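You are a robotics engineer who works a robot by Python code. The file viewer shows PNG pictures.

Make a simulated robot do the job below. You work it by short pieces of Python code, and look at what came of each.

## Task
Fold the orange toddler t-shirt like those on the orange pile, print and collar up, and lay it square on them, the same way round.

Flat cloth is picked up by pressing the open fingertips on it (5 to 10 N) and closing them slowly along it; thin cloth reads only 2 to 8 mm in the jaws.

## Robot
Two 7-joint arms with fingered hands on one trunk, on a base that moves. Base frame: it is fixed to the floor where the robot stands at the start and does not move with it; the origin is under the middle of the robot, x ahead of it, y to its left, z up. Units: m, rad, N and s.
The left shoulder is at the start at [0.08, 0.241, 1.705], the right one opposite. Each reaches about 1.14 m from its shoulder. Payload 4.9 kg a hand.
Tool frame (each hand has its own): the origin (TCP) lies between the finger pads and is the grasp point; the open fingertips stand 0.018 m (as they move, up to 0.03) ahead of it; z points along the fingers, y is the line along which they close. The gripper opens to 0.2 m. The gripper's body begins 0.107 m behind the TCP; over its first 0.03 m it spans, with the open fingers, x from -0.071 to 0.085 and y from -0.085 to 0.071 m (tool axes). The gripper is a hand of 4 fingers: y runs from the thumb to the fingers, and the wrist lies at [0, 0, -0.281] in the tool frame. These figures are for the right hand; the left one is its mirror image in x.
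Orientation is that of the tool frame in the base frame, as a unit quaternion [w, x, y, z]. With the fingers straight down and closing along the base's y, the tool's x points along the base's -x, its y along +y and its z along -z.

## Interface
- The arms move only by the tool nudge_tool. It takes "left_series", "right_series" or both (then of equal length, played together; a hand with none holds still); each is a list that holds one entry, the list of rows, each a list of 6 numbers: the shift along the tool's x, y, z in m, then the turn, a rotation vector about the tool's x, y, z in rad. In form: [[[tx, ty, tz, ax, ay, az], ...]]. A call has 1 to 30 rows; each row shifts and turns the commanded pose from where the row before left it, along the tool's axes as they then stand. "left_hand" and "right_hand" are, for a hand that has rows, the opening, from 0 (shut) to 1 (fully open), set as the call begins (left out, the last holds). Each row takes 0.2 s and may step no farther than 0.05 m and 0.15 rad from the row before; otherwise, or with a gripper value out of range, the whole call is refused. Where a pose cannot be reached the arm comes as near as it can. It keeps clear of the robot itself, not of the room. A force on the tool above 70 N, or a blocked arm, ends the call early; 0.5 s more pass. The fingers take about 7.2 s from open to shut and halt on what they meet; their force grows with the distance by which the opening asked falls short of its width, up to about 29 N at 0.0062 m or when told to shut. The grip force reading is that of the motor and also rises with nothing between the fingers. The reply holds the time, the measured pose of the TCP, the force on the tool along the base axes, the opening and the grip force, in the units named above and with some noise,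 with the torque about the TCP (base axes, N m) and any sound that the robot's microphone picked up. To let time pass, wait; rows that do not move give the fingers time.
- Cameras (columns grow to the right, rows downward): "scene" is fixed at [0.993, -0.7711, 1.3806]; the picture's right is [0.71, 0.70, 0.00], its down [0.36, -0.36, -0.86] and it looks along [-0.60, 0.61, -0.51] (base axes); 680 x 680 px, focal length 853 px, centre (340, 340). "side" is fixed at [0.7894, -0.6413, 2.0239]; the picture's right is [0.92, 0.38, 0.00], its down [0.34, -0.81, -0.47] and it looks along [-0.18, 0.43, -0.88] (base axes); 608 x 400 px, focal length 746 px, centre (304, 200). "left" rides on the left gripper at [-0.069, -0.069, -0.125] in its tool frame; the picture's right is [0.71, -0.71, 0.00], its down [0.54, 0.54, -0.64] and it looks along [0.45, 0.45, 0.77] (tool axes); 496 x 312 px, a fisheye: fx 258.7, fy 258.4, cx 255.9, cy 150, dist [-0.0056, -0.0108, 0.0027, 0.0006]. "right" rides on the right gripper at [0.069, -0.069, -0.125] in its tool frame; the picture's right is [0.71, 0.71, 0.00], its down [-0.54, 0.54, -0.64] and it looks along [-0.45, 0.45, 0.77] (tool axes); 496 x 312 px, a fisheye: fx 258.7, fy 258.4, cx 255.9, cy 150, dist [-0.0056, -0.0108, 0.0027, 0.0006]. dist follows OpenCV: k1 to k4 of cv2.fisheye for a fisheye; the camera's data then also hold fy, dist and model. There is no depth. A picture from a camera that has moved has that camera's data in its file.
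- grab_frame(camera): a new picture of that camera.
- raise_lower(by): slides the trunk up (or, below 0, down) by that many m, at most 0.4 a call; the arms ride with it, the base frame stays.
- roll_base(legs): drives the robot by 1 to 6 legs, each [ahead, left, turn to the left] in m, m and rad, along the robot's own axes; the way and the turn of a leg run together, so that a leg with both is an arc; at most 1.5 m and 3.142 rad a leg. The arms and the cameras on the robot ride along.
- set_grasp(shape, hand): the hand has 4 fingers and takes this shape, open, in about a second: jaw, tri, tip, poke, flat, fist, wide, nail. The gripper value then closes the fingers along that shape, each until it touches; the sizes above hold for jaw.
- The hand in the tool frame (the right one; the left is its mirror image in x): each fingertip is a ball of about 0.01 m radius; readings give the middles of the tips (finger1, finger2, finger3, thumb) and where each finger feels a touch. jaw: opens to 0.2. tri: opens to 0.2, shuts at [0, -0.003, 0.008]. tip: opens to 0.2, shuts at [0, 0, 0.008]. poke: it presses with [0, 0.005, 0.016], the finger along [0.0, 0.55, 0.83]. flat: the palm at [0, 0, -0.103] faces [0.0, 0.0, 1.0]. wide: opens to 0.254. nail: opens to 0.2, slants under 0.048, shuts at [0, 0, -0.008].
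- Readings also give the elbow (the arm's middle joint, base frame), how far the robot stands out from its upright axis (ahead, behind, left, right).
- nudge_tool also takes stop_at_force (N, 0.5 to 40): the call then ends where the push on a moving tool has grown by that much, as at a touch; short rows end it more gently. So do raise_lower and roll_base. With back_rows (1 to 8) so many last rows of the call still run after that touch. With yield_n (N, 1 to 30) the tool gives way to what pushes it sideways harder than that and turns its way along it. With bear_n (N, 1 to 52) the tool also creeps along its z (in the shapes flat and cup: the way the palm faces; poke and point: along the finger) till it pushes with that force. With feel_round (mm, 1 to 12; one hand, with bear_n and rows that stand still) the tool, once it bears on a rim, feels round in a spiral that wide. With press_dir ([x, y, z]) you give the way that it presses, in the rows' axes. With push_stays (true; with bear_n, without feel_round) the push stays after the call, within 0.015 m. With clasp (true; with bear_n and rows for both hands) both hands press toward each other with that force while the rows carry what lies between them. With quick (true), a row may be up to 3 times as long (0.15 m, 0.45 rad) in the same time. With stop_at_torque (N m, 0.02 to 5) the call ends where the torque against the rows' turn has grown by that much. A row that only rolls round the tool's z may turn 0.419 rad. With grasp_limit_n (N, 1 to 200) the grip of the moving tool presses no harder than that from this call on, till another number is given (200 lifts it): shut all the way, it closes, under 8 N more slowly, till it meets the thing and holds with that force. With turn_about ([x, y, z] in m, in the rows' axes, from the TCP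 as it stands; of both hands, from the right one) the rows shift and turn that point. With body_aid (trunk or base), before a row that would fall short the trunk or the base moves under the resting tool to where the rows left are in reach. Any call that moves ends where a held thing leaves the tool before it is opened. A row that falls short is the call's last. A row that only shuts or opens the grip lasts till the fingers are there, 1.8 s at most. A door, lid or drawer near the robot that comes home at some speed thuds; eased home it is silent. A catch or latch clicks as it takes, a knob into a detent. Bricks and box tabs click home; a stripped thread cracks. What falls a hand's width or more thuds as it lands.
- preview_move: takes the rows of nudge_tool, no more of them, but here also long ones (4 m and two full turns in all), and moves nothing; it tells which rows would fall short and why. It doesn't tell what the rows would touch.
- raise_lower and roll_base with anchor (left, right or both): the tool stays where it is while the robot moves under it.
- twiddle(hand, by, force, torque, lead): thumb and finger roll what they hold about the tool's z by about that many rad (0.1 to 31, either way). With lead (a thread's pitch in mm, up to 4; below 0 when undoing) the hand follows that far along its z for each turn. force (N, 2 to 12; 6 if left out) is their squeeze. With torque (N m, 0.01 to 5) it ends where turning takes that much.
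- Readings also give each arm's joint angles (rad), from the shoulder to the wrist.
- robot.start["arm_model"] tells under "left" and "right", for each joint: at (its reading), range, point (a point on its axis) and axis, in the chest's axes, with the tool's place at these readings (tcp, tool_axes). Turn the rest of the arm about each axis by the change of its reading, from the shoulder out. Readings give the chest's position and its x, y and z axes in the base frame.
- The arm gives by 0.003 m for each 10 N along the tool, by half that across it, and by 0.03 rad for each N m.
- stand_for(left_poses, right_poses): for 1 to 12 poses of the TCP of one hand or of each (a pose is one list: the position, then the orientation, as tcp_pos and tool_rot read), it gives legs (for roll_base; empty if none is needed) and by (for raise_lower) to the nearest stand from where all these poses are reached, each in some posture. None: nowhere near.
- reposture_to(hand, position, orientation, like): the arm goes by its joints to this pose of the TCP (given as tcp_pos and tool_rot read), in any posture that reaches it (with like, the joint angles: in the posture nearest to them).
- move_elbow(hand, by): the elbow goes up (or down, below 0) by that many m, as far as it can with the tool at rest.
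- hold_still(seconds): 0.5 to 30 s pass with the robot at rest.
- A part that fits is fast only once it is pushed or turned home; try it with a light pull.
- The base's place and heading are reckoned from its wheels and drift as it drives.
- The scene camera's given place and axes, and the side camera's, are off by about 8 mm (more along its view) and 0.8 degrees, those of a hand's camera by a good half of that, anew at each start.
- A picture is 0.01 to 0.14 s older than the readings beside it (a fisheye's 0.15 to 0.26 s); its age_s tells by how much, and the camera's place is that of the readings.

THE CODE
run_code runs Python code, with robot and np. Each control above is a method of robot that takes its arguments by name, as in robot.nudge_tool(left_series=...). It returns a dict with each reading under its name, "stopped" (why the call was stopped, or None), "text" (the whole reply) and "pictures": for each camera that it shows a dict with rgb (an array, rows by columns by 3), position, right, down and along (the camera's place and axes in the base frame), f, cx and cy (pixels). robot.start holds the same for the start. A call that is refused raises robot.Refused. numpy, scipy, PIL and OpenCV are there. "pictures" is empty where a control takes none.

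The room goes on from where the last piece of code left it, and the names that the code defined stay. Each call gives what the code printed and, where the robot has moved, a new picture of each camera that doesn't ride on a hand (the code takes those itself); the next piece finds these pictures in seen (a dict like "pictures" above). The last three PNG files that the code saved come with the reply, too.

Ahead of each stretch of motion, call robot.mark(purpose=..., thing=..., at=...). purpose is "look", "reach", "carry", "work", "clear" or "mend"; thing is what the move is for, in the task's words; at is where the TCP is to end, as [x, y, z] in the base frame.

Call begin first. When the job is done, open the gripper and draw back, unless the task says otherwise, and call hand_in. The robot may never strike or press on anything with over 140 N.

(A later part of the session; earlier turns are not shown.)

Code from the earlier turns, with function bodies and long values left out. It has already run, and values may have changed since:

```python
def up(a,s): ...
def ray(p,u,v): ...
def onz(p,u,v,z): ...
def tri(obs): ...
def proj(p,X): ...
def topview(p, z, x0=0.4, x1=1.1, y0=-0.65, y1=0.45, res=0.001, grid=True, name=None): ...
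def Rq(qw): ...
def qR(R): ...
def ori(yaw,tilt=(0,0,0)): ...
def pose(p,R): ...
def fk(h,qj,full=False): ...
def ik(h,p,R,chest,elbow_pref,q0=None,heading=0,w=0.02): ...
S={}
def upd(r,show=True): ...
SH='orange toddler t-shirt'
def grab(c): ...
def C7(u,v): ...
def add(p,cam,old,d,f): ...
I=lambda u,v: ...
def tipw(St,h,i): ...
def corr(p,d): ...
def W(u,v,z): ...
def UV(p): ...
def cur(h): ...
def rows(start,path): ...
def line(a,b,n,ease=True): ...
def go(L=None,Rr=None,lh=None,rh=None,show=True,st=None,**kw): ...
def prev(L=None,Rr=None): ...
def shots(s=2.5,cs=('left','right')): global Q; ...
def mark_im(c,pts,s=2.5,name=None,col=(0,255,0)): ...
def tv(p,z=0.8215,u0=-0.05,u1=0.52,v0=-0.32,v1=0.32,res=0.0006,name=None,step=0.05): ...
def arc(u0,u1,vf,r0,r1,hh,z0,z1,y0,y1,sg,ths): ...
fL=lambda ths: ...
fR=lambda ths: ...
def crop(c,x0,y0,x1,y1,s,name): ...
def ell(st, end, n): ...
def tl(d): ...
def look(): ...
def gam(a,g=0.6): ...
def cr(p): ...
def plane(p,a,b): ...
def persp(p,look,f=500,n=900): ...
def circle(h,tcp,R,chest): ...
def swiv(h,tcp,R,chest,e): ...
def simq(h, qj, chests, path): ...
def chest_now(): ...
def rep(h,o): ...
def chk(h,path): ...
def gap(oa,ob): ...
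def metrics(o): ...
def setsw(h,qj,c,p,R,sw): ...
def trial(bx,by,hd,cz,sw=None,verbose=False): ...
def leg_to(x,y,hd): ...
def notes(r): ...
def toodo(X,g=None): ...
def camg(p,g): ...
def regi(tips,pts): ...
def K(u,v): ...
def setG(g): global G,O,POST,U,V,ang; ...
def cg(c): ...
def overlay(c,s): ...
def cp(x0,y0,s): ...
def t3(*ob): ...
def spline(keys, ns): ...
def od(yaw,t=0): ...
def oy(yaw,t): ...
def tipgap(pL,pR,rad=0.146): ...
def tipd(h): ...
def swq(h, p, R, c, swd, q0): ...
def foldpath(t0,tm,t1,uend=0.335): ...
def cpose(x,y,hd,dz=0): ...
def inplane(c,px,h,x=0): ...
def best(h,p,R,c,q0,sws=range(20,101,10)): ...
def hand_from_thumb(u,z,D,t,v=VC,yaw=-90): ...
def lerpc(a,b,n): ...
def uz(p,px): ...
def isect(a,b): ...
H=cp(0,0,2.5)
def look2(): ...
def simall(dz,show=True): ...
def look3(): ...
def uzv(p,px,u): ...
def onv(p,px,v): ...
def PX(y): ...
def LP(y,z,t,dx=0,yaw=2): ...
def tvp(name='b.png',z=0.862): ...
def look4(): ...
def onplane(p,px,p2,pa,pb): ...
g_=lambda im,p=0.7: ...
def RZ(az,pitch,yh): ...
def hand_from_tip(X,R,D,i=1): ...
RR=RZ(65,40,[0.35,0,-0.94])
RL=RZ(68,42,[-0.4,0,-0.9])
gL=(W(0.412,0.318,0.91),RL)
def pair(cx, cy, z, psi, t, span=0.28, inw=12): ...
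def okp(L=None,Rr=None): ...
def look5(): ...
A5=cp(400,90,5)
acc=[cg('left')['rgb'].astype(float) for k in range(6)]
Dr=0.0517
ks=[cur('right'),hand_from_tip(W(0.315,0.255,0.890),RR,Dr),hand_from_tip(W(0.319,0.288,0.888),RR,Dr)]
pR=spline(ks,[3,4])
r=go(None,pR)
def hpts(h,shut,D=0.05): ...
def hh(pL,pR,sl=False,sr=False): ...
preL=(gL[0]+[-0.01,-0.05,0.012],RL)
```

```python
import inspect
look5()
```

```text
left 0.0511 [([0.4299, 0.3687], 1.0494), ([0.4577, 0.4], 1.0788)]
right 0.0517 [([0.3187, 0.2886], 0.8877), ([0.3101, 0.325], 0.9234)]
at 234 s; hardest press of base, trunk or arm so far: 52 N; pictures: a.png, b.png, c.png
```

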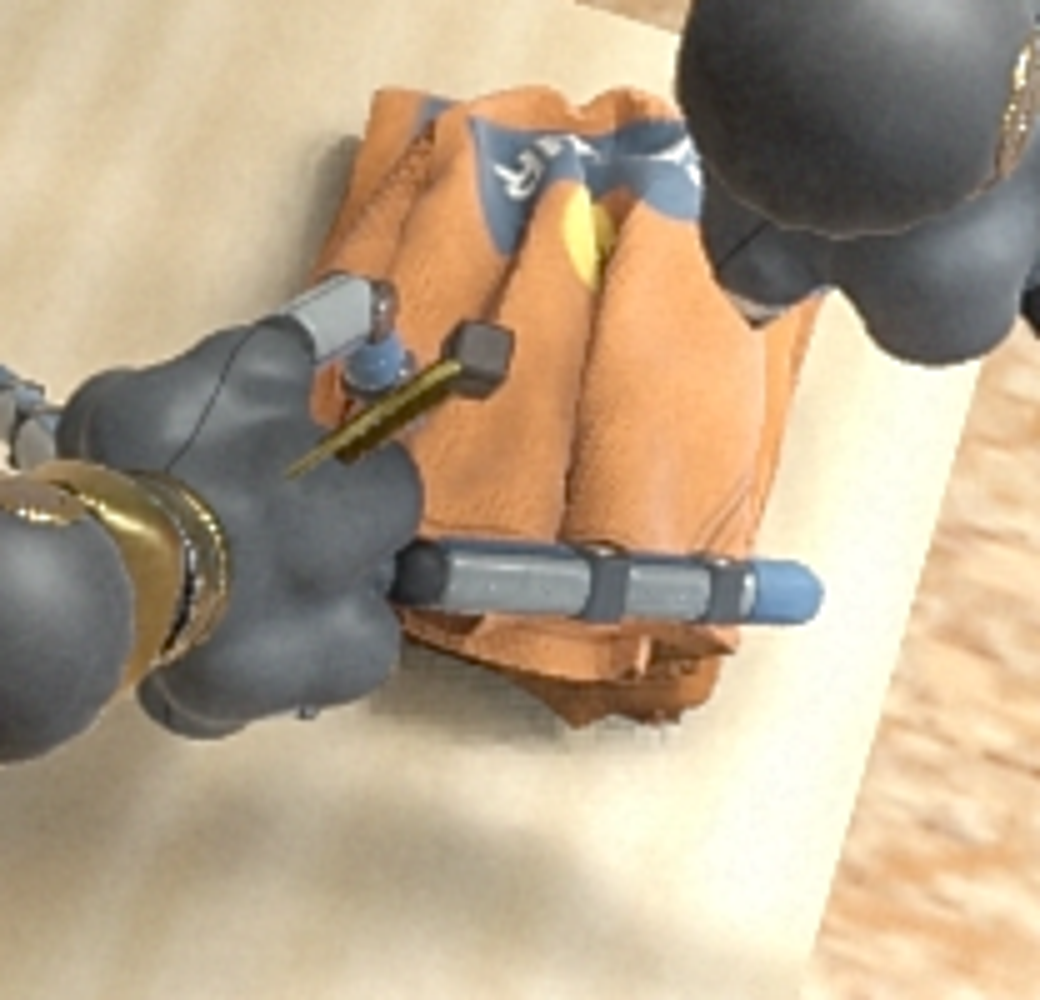

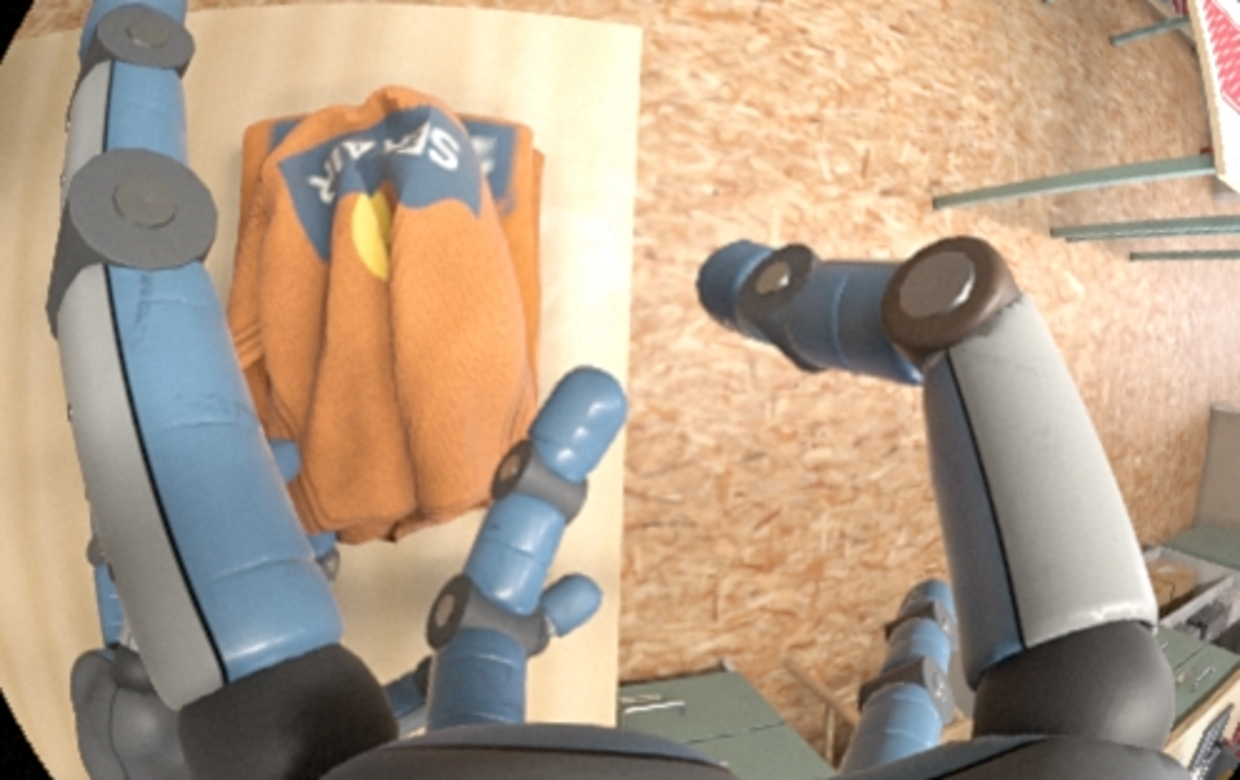

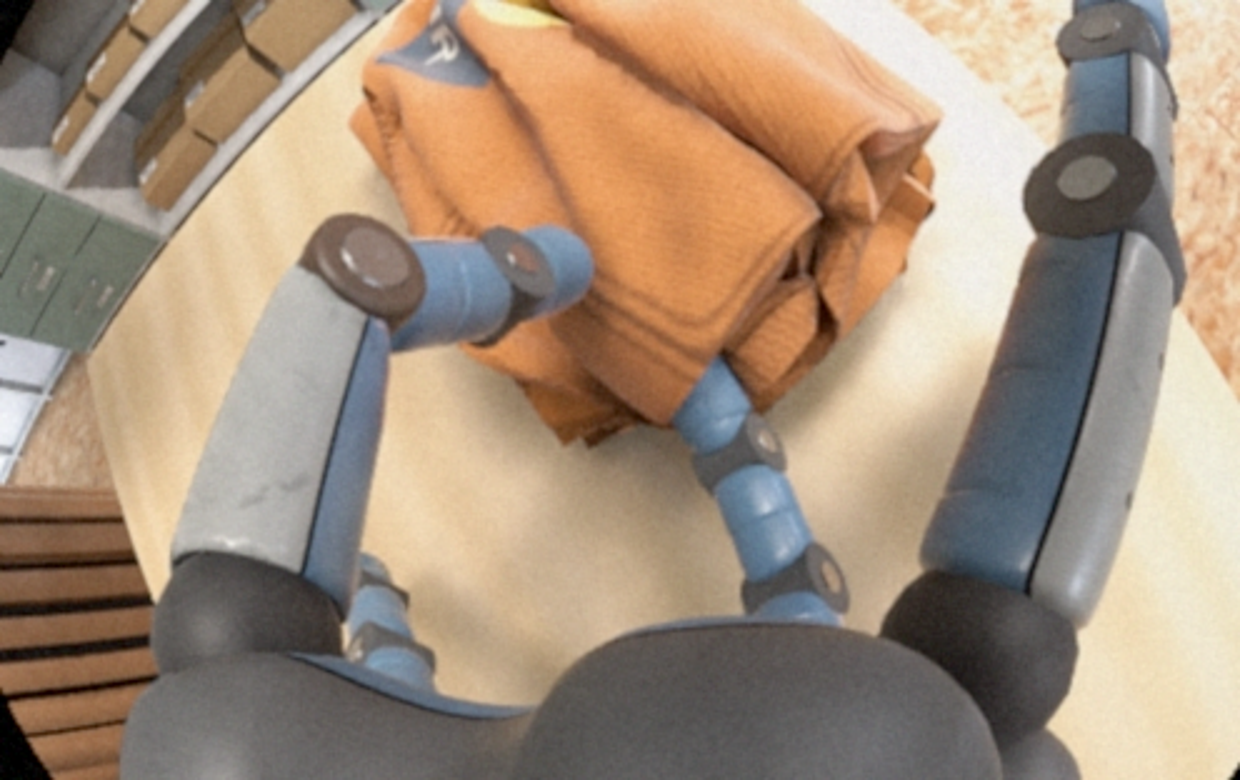

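```python
import dis
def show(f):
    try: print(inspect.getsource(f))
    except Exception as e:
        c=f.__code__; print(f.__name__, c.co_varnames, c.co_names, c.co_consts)
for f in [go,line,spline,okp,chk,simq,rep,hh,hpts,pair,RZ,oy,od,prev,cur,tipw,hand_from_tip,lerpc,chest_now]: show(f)
print(cur('right')); print(gL); print(preL)
```

```text
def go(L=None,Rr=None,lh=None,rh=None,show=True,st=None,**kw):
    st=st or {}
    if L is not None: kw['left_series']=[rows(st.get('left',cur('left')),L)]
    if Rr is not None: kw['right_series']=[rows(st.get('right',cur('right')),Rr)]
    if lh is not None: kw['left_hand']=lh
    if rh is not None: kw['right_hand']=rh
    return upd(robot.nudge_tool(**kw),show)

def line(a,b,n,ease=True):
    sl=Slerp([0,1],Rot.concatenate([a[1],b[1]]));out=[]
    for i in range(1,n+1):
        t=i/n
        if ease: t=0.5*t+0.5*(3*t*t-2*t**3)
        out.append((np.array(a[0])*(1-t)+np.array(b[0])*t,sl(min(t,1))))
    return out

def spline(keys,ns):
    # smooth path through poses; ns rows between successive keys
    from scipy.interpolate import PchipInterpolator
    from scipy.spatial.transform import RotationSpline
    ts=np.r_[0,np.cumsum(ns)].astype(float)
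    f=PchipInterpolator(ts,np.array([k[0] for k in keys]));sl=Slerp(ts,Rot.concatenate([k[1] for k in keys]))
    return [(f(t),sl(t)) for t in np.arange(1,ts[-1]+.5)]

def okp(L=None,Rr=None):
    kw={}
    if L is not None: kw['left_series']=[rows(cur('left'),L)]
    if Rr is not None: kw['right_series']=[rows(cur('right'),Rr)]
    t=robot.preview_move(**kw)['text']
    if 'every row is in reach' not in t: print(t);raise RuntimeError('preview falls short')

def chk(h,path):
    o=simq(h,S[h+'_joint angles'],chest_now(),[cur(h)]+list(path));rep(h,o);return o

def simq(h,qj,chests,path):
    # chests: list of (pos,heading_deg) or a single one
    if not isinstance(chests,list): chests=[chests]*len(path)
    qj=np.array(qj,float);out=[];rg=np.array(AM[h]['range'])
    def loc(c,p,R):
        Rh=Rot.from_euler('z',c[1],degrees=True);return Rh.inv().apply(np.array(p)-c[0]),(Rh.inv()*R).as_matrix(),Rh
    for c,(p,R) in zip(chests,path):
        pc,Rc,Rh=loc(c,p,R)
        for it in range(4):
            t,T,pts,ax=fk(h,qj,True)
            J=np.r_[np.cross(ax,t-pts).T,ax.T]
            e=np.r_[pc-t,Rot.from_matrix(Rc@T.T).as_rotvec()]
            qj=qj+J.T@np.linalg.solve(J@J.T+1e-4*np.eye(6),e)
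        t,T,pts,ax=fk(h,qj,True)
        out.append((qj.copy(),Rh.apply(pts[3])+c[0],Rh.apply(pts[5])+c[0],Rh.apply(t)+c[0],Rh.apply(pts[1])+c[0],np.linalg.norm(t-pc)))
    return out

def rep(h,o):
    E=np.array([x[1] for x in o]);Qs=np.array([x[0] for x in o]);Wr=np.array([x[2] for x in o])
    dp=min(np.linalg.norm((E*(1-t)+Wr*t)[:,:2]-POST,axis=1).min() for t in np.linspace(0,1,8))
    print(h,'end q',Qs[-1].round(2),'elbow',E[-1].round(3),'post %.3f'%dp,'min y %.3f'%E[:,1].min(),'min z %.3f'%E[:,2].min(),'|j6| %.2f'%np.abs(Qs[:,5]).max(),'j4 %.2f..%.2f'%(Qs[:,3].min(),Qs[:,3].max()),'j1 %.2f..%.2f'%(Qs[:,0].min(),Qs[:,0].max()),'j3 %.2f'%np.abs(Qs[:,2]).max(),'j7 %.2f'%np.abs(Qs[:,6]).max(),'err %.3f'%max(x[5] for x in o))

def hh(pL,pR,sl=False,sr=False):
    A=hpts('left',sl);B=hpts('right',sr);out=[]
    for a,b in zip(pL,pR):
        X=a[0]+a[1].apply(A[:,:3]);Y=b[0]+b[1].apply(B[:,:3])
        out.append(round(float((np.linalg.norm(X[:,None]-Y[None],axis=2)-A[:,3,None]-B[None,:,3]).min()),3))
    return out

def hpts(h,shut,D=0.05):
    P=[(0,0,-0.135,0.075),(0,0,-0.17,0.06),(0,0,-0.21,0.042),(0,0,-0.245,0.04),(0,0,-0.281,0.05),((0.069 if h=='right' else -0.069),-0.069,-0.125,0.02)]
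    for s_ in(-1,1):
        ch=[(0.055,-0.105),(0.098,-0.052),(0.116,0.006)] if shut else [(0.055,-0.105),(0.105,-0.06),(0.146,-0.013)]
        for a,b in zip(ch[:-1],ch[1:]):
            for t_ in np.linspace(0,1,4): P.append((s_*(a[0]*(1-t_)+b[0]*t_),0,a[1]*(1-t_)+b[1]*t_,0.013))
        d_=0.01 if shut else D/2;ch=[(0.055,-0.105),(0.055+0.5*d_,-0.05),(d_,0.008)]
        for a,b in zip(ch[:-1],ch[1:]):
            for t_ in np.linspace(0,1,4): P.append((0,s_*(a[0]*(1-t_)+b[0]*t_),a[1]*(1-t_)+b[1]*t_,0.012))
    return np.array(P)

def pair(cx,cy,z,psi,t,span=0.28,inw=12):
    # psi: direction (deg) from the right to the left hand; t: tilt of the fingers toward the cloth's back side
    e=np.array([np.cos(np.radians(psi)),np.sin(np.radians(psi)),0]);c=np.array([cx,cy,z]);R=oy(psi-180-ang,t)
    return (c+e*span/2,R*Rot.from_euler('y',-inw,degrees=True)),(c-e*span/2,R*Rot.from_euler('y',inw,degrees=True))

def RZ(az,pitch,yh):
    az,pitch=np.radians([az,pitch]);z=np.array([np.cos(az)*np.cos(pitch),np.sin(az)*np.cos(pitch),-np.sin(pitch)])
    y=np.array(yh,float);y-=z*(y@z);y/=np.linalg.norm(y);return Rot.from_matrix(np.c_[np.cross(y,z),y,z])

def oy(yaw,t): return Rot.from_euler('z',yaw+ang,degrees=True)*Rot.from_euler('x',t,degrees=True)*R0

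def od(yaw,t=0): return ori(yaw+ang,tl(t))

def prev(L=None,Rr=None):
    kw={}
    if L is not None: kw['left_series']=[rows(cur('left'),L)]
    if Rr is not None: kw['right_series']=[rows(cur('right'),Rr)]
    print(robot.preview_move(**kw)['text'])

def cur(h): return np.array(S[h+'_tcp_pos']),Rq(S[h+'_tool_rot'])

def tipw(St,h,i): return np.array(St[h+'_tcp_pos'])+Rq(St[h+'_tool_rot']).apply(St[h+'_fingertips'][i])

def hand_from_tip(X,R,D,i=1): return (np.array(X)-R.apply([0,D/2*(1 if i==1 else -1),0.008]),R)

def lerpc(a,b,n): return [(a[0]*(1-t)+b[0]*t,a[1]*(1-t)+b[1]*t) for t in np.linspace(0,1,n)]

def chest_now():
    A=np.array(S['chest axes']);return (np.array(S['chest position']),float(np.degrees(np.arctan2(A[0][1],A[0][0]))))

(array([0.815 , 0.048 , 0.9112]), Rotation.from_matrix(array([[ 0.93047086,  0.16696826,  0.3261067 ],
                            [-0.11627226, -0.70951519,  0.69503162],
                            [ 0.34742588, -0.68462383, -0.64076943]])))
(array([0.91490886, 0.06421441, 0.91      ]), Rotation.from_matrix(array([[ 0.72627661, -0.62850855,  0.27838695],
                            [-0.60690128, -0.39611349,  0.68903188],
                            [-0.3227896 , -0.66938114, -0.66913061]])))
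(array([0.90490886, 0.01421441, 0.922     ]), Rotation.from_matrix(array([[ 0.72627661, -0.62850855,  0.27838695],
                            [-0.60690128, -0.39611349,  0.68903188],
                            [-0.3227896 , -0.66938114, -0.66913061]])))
at 234 s; hardest press of base, trunk or arm so far: 52 N; pictures: none, as the robot has not moved
```

```python
for x in (0.70,0.68):
  for az,p in ((65,40),(55,45),(45,45),(45,55)):
    for yh in ([0.35,0,-0.94],[0.0,0,-1],[-0.3,0,-0.95],[0.6,0,-0.8]):
        R=RZ(az,p,yh);P=(np.array([x,0.04,0.95]),R)
        o=simq('right',S['right_joint angles'],chest_now(),[cur('right')]+line(cur('right'),P,10))
        Qs=np.array([k[0] for k in o])
        print(x,az,p,yh,hh([gL,preL],[P,P],False,True),'j7 %.2f j6 %.2f j3 %.2f'%(np.abs(Qs[:,6]).max(),np.abs(Qs[:,5]).max(),np.abs(Qs[:,2]).max()),o[-1][1].round(2))
```

```text
0.7 65 40 [0.35, 0, -0.94] [0.003, -0.015] j7 1.68 j6 0.88 j3 1.68 [ 0.23 -0.3   1.2 ]
0.7 65 40 [0.0, 0, -1] [0.004, 0.019] j7 2.15 j6 0.88 j3 1.68 [ 0.23 -0.3   1.2 ]
0.7 65 40 [-0.3, 0, -0.95] [0.031, 0.034] j7 2.47 j6 0.88 j3 1.68 [ 0.23 -0.3   1.2 ]
0.7 65 40 [0.6, 0, -0.8] [0.019, 0.003] j7 1.41 j6 0.87 j3 1.68 [ 0.23 -0.3   1.2 ]
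0.7 55 45 [0.35, 0, -0.94] [-0.004, -0.007] j7 2.05 j6 0.85 j3 1.76 [ 0.22 -0.31  1.2 ]
0.7 55 45 [0.0, 0, -1] [0.009, 0.021] j7 2.54 j6 0.85 j3 1.74 [ 0.22 -0.3   1.2 ]
0.7 55 45 [-0.3, 0, -0.95] [0.038, 0.041] j7 2.83 j6 0.86 j3 1.73 [ 0.21 -0.3   1.19]
0.7 55 45 [0.6, 0, -0.8] [0.018, 0.002] j7 1.58 j6 0.85 j3 1.78 [ 0.23 -0.32  1.21]
0.7 45 45 [0.35, 0, -0.94] [-0.007, 0.006] j7 2.36 j6 0.85 j3 1.79 [ 0.2  -0.3   1.18]
0.7 45 45 [0.0, 0, -1] [0.02, 0.025] j7 2.78 j6 0.85 j3 1.76 [ 0.19 -0.28  1.17]
0.7 45 45 [-0.3, 0, -0.95] [0.047, 0.047] j7 3.00 j6 0.88 j3 1.74 [ 0.18 -0.27  1.16]
0.7 45 45 [0.6, 0, -0.8] [0.021, 0.002] j7 1.87 j6 0.85 j3 1.83 [ 0.21 -0.31  1.2 ]
0.7 45 55 [0.35, 0, -0.94] [-0.004, -0.006] j7 2.40 j6 0.93 j3 1.79 [ 0.25 -0.32  1.22]
0.7 45 55 [0.0, 0, -1] [0.021, 0.026] j7 2.96 j6 1.00 j3 1.72 [ 0.24 -0.3   1.2 ]
0.7 45 55 [-0.3, 0, -0.95] [0.052, 0.049] j7 3.21 j6 1.03 j3 1.70 [ 0.23 -0.29  1.19]
0.7 45 55 [0.6, 0, -0.8] [0.016, 0.005] j7 1.79 j6 0.86 j3 1.84 [ 0.27 -0.33  1.25]
0.68 65 40 [0.35, 0, -0.94] [0.019, -0.001] j7 1.70 j6 0.88 j3 1.73 [ 0.21 -0.3   1.19]
0.68 65 40 [0.0, 0, -1] [0.02, 0.035] j7 2.17 j6 0.88 j3 1.73 [ 0.21 -0.3   1.19]
0.68 65 40 [-0.3, 0, -0.95] [0.046, 0.052] j7 2.49 j6 0.88 j3 1.72 [ 0.21 -0.3   1.19]
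0.68 65 40 [0.6, 0, -0.8] [0.035, 0.016] j7 1.41 j6 0.88 j3 1.73 [ 0.21 -0.31  1.19]
0.68 55 45 [0.35, 0, -0.94] [0.013, 0.006] j7 2.07 j6 0.85 j3 1.81 [ 0.2  -0.31  1.2 ]
0.68 55 45 [0.0, 0, -1] [0.026, 0.037] j7 2.55 j6 0.85 j3 1.78 [ 0.2  -0.3   1.19]
0.68 55 45 [-0.3, 0, -0.95] [0.054, 0.057] j7 2.83 j6 0.88 j3 1.77 [ 0.19 -0.3   1.18]
0.68 55 45 [0.6, 0, -0.8] [0.035, 0.015] j7 1.60 j6 0.85 j3 1.83 [ 0.21 -0.32  1.21]
0.68 45 45 [0.35, 0, -0.94] [0.012, 0.02] j7 2.36 j6 0.85 j3 1.84 [ 0.18 -0.3   1.18]
0.68 45 45 [0.0, 0, -1] [0.037, 0.04] j7 2.77 j6 0.87 j3 1.81 [ 0.17 -0.28  1.16]
0.68 45 45 [-0.3, 0, -0.95] [0.063, 0.062] j7 3.00 j6 0.90 j3 1.79 [ 0.16 -0.27  1.15]
0.68 45 45 [0.6, 0, -0.8] [0.037, 0.014] j7 1.88 j6 0.85 j3 1.88 [ 0.19 -0.32  1.19]
0.68 45 55 [0.35, 0, -0.94] [0.013, 0.007] j7 2.41 j6 0.94 j3 1.82 [ 0.23 -0.32  1.22]
0.68 45 55 [0.0, 0, -1] [0.038, 0.041] j7 2.97 j6 1.02 j3 1.76 [ 0.22 -0.3   1.19]
0.68 45 55 [-0.3, 0, -0.95] [0.068, 0.066] j7 3.21 j6 1.05 j3 1.73 [ 0.21 -0.29  1.18]
0.68 45 55 [0.6, 0, -0.8] [0.033, 0.016] j7 1.81 j6 0.87 j3 1.87 [ 0.25 -0.34  1.24]
at 234 s; hardest press of base, trunk or arm so far: 52 N; pictures: none, as the robot has not moved
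```

```python
robot.mark(purpose='mend',thing=SH,at=[0.815,0.048,0.914])
p,R=cur('right')
r=go(Rr=line((p,R),(p+[0,0.002,0.003],R),7,False),rh=0.0)
print(tipd('right'),S['right_grasp_force'],S.get('right_touch'))
look5()
```

```text
t 236.9 stopped None
  left [0.945, 0.1256, 1.0703] yaw 138.3 z [ 0.23  0.57 -0.79] F [-2.2, -1.0, -0.5] w 0.0314 g 0.2 elb [0.812, 0.338, 1.474] q [0.709, 1.491, -2.007, 1.541, 1.225, -1.738, -0.675]
  right [0.8154, 0.0495, 0.9141] yaw -166.7 z [ 0.33  0.7  -0.64] F [0.2, -1.2, -0.4] w 0.0 g 29.4 elb [0.334, -0.24, 1.221] q [0.145, 0.806, -1.424, 1.079, 1.665, -0.841, 1.438]
0.018 29.4 None
left 0.0511 [([0.43, 0.3687], 1.0494), ([0.4578, 0.4], 1.0788)]
right 0.018 [([0.3176, 0.3064], 0.9015), ([0.3149, 0.3185], 0.9146)]
at 237 s; hardest press of base, trunk or arm so far: 52 N; pictures: scene, side, a.png, b.png, c.png
```

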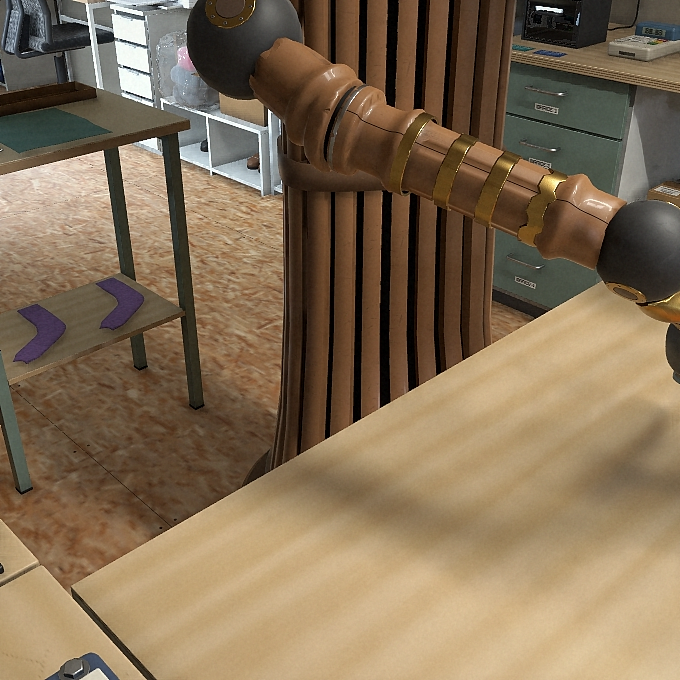

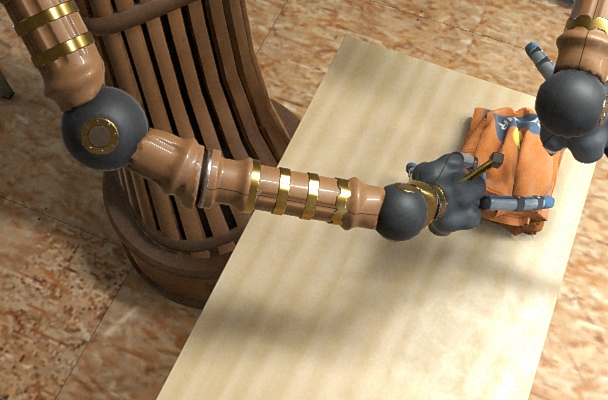

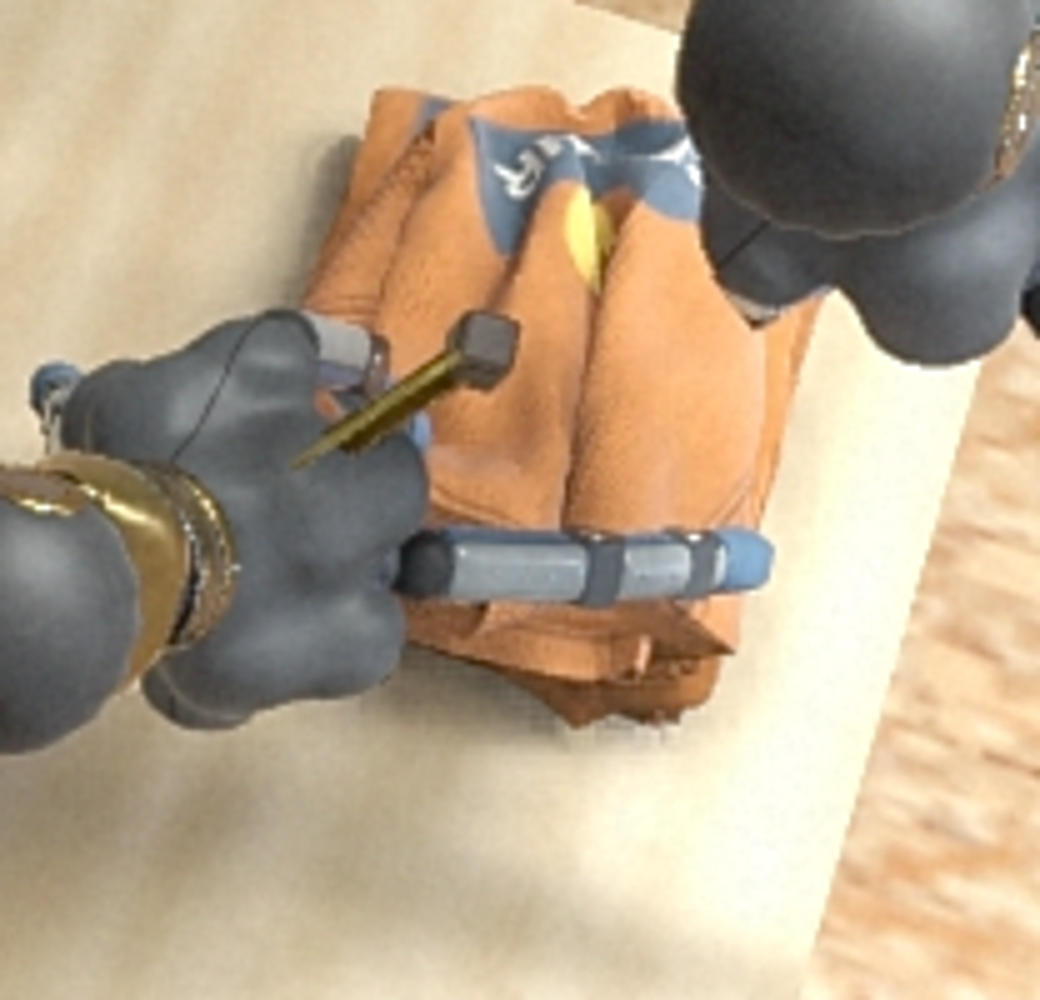

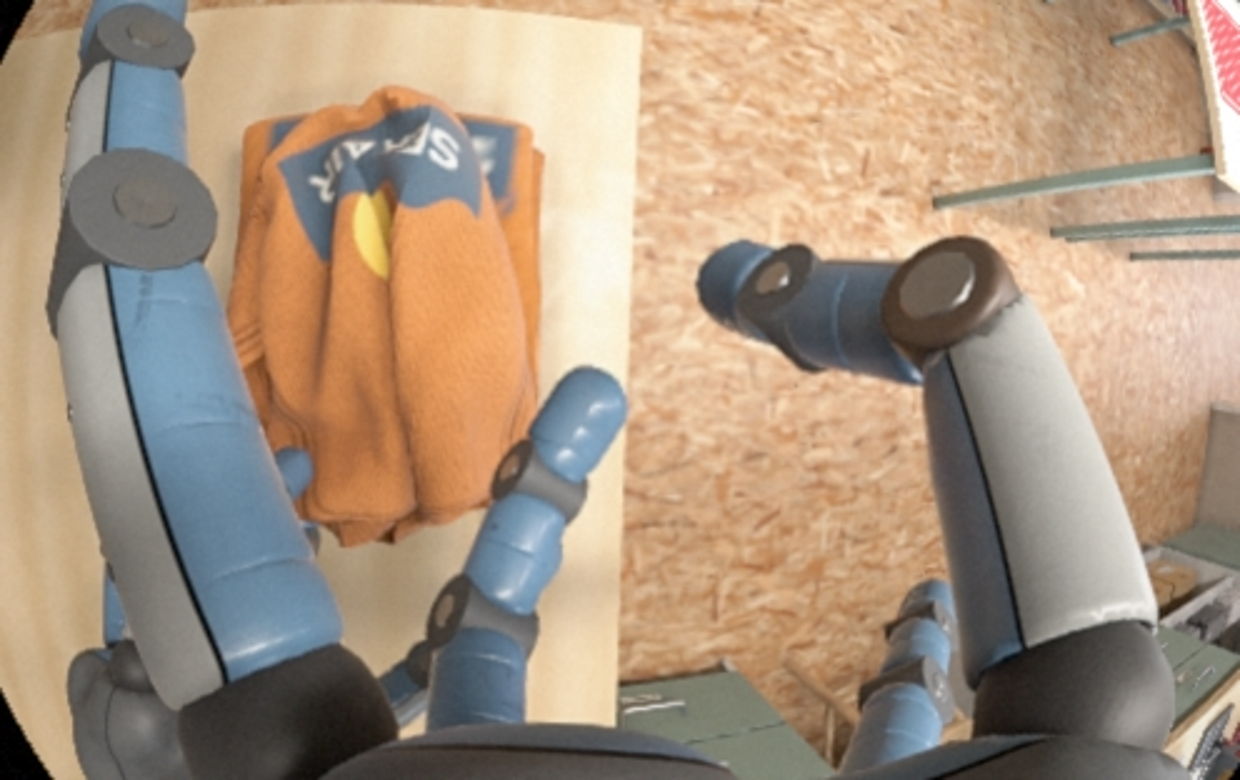

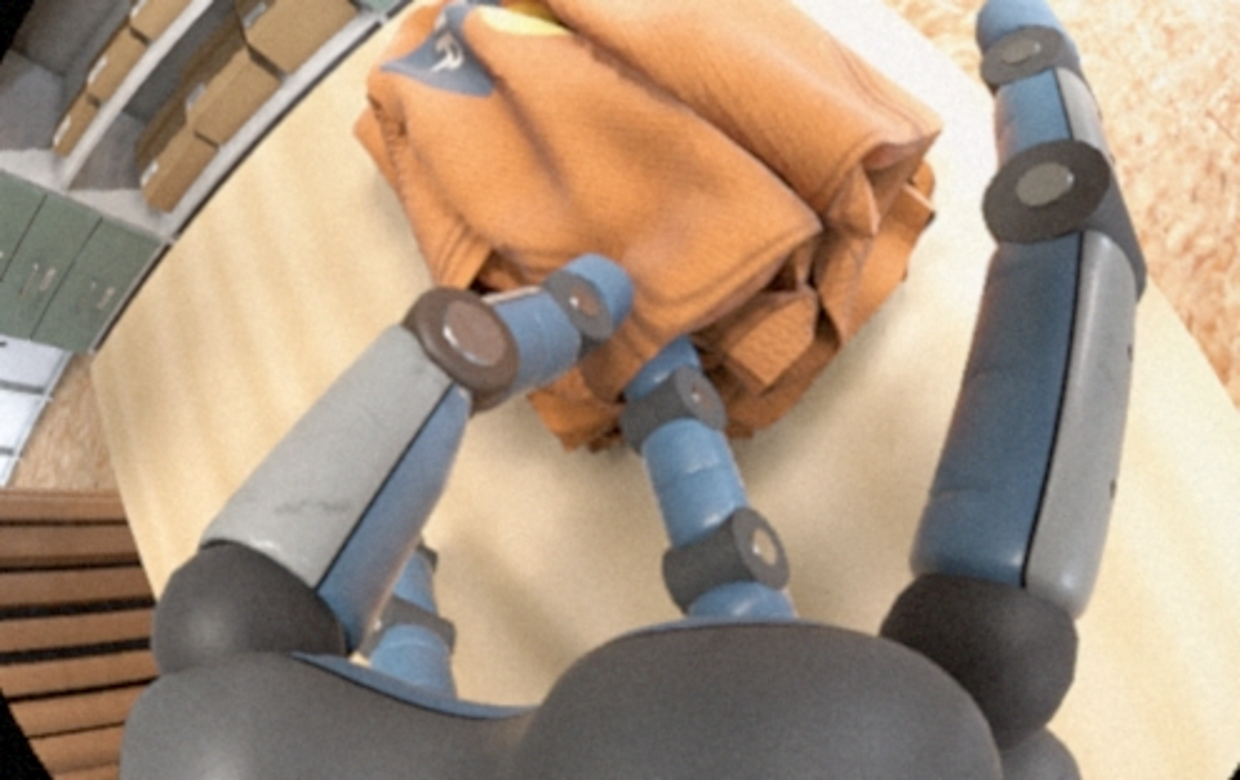

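```python
PR=(np.array([0.695,0.045,0.955]),RZ(65,40,[-0.3,0,-0.95]))
robot.mark(purpose='mend',thing=SH,at=PR[0].tolist())
mid=(np.array([0.77,0.047,0.945]),RZ(65,40,[0.1,0,-1]))
path=spline([cur('right'),mid,PR],[5,8])
chk('right',path);okp(Rr=path)
r=go(Rr=path)
print(tipd('right'))
look5()
```

```text
right end q [ 0.57  0.75 -1.69  1.58  1.43 -0.88  2.5 ] elbow [ 0.223 -0.302  1.197] post 0.374 min y -0.302 min z 1.197 |j6| 0.88 j4 1.06..1.58 j1 0.14..0.57 j3 1.69 j7 2.50 err 0.000
t 240.5 stopped None
  left [0.9448, 0.1255, 1.0703] yaw 138.3 z [ 0.23  0.57 -0.79] F [-2.4, -0.4, -0.4] w 0.0314 g 0.1 elb [0.8119, 0.339, 1.473] q [0.709, 1.492, -2.005, 1.541, 1.225, -1.738, -0.677]
  right [0.6941, 0.0431, 0.9555] yaw 127.6 z [ 0.32  0.7  -0.64] F [0.5, 1.0, -1.2] w 0.0 g 28.9 elb [0.223, -0.312, 1.204] q [0.565, 0.78, -1.716, 1.593, 1.443, -0.85, 2.517]
0.0177
left 0.0511 [([0.4298, 0.3686], 1.0494), ([0.4576, 0.3999], 1.0788)]
right 0.0177 [([0.1918, 0.3013], 0.9427), ([0.2012, 0.3084], 0.956)]
at 241 s; hardest press of base, trunk or arm so far: 52 N; pictures: scene, side, a.png, b.png, c.png
```

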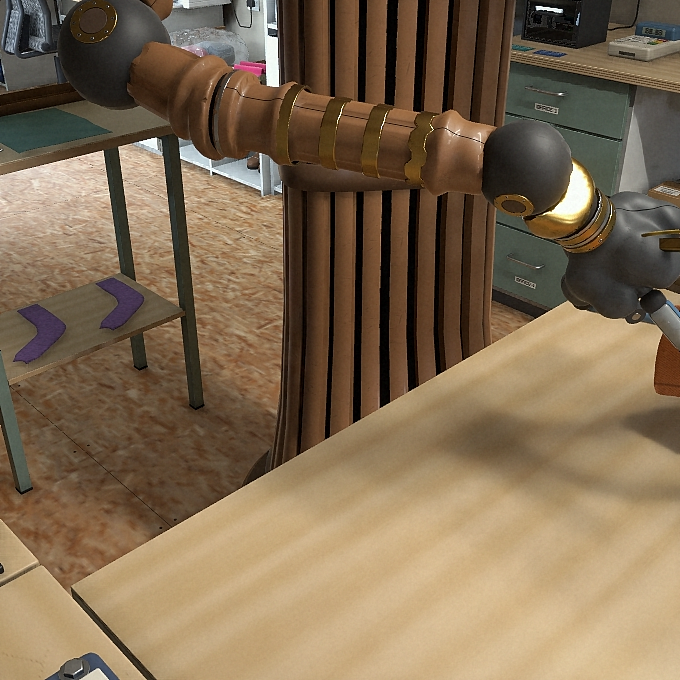

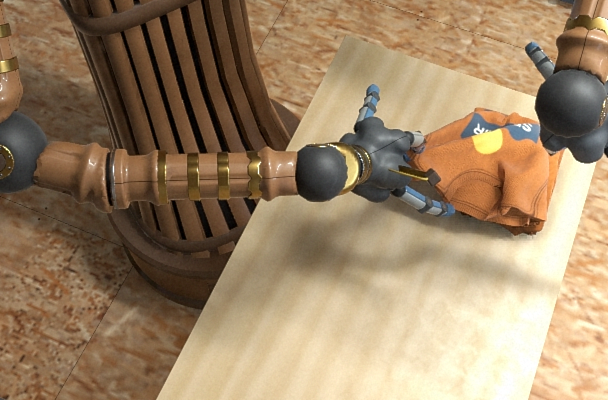

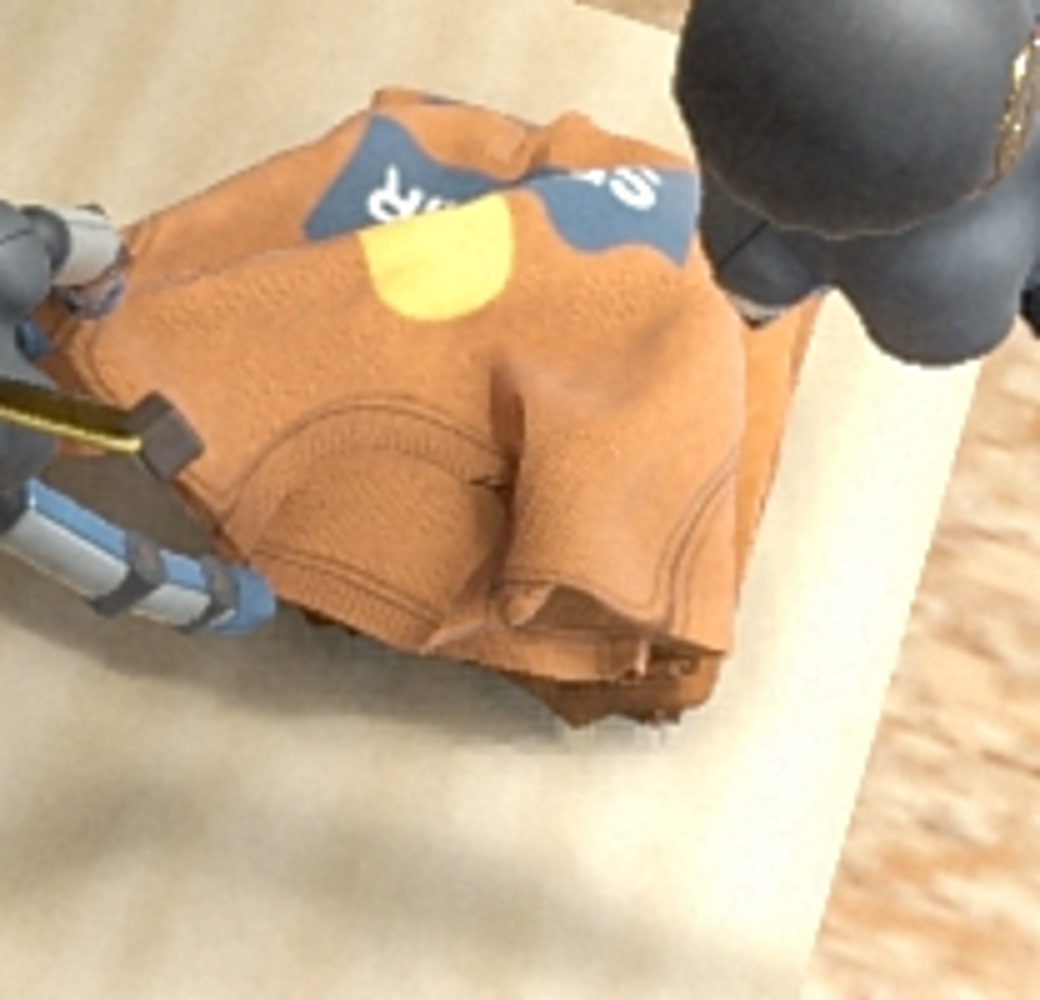

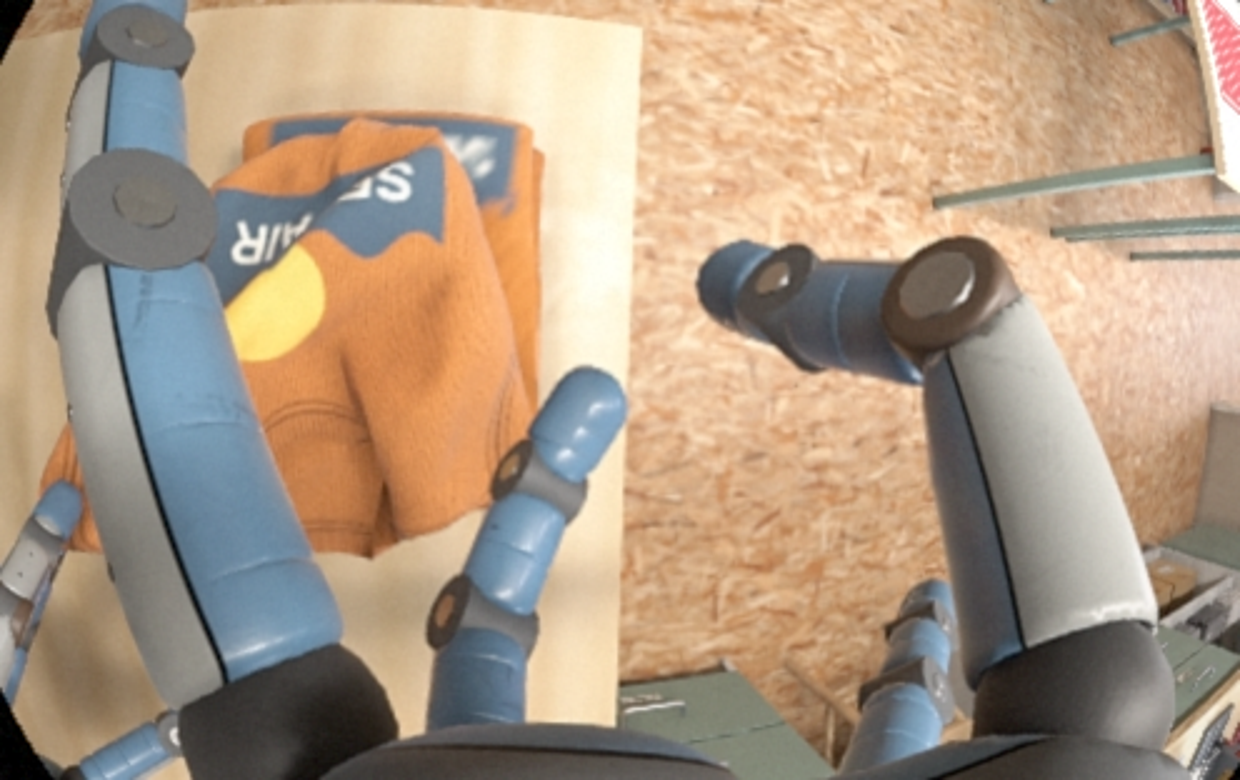

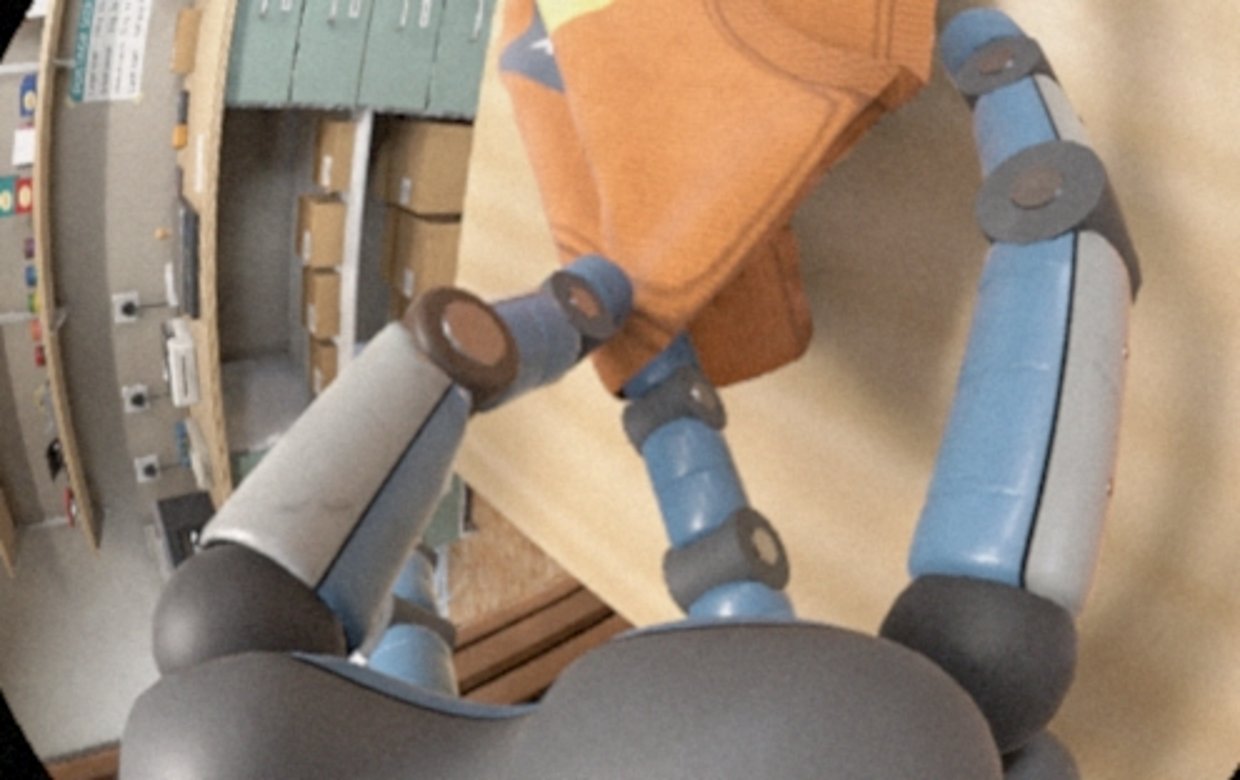

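```python
Q0={k:v for k,v in Q.items()}
robot.mark(purpose='mend',thing=SH,at=gL[0].tolist())
pre=(preL[0]+[0.003,-0.005,0.005],preL[1])
mid=(np.array([0.922,0.02,1.0]),RZ(68,46,[-0.4,0,-0.9]))
path=spline([cur('left'),mid,pre],[8,6])
o=chk('left',path);print(hh(path,[cur('right')]*len(path),False,True))
okp(L=path)
r=go(L=path)
look5()
```

```text
left end q [ 0.2   1.21 -2.08  0.86  1.2  -1.7  -0.91] elbow [0.726 0.141 1.351] post 0.595 min y 0.141 min z 1.351 |j6| 1.76 j4 0.86..1.52 j1 0.20..0.70 j3 2.08 j7 0.91 err 0.000
[0.115, 0.101, 0.089, 0.078, 0.069, 0.062, 0.056, 0.05, 0.046, 0.043, 0.041, 0.04, 0.041, 0.044]
t 244.0 stopped None
  left [0.9076, 0.0089, 0.927] yaw 122.0 z [ 0.28  0.69 -0.67] F [-1.4, -0.3, -0.8] w 0.0314 g 0.0 elb [0.728, 0.146, 1.353] q [0.223, 1.22, -2.079, 0.894, 1.189, -1.71, -0.897]
  right [0.6937, 0.0423, 0.9556] yaw 127.6 z [ 0.32  0.7  -0.64] F [-0.5, 0.7, -1.5] w 0.0 g 29.2 elb [0.223, -0.312, 1.204] q [0.565, 0.78, -1.716, 1.595, 1.442, -0.85, 2.519]
left 0.0511 [([0.3909, 0.2582], 0.9051), ([0.4235, 0.2789], 0.9386)]
right 0.0177 [([0.1914, 0.3005], 0.9428), ([0.2008, 0.3076], 0.9561)]
at 244 s; hardest press of base, trunk or arm so far: 52 N; pictures: scene, side, a.png, b.png, c.png
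```

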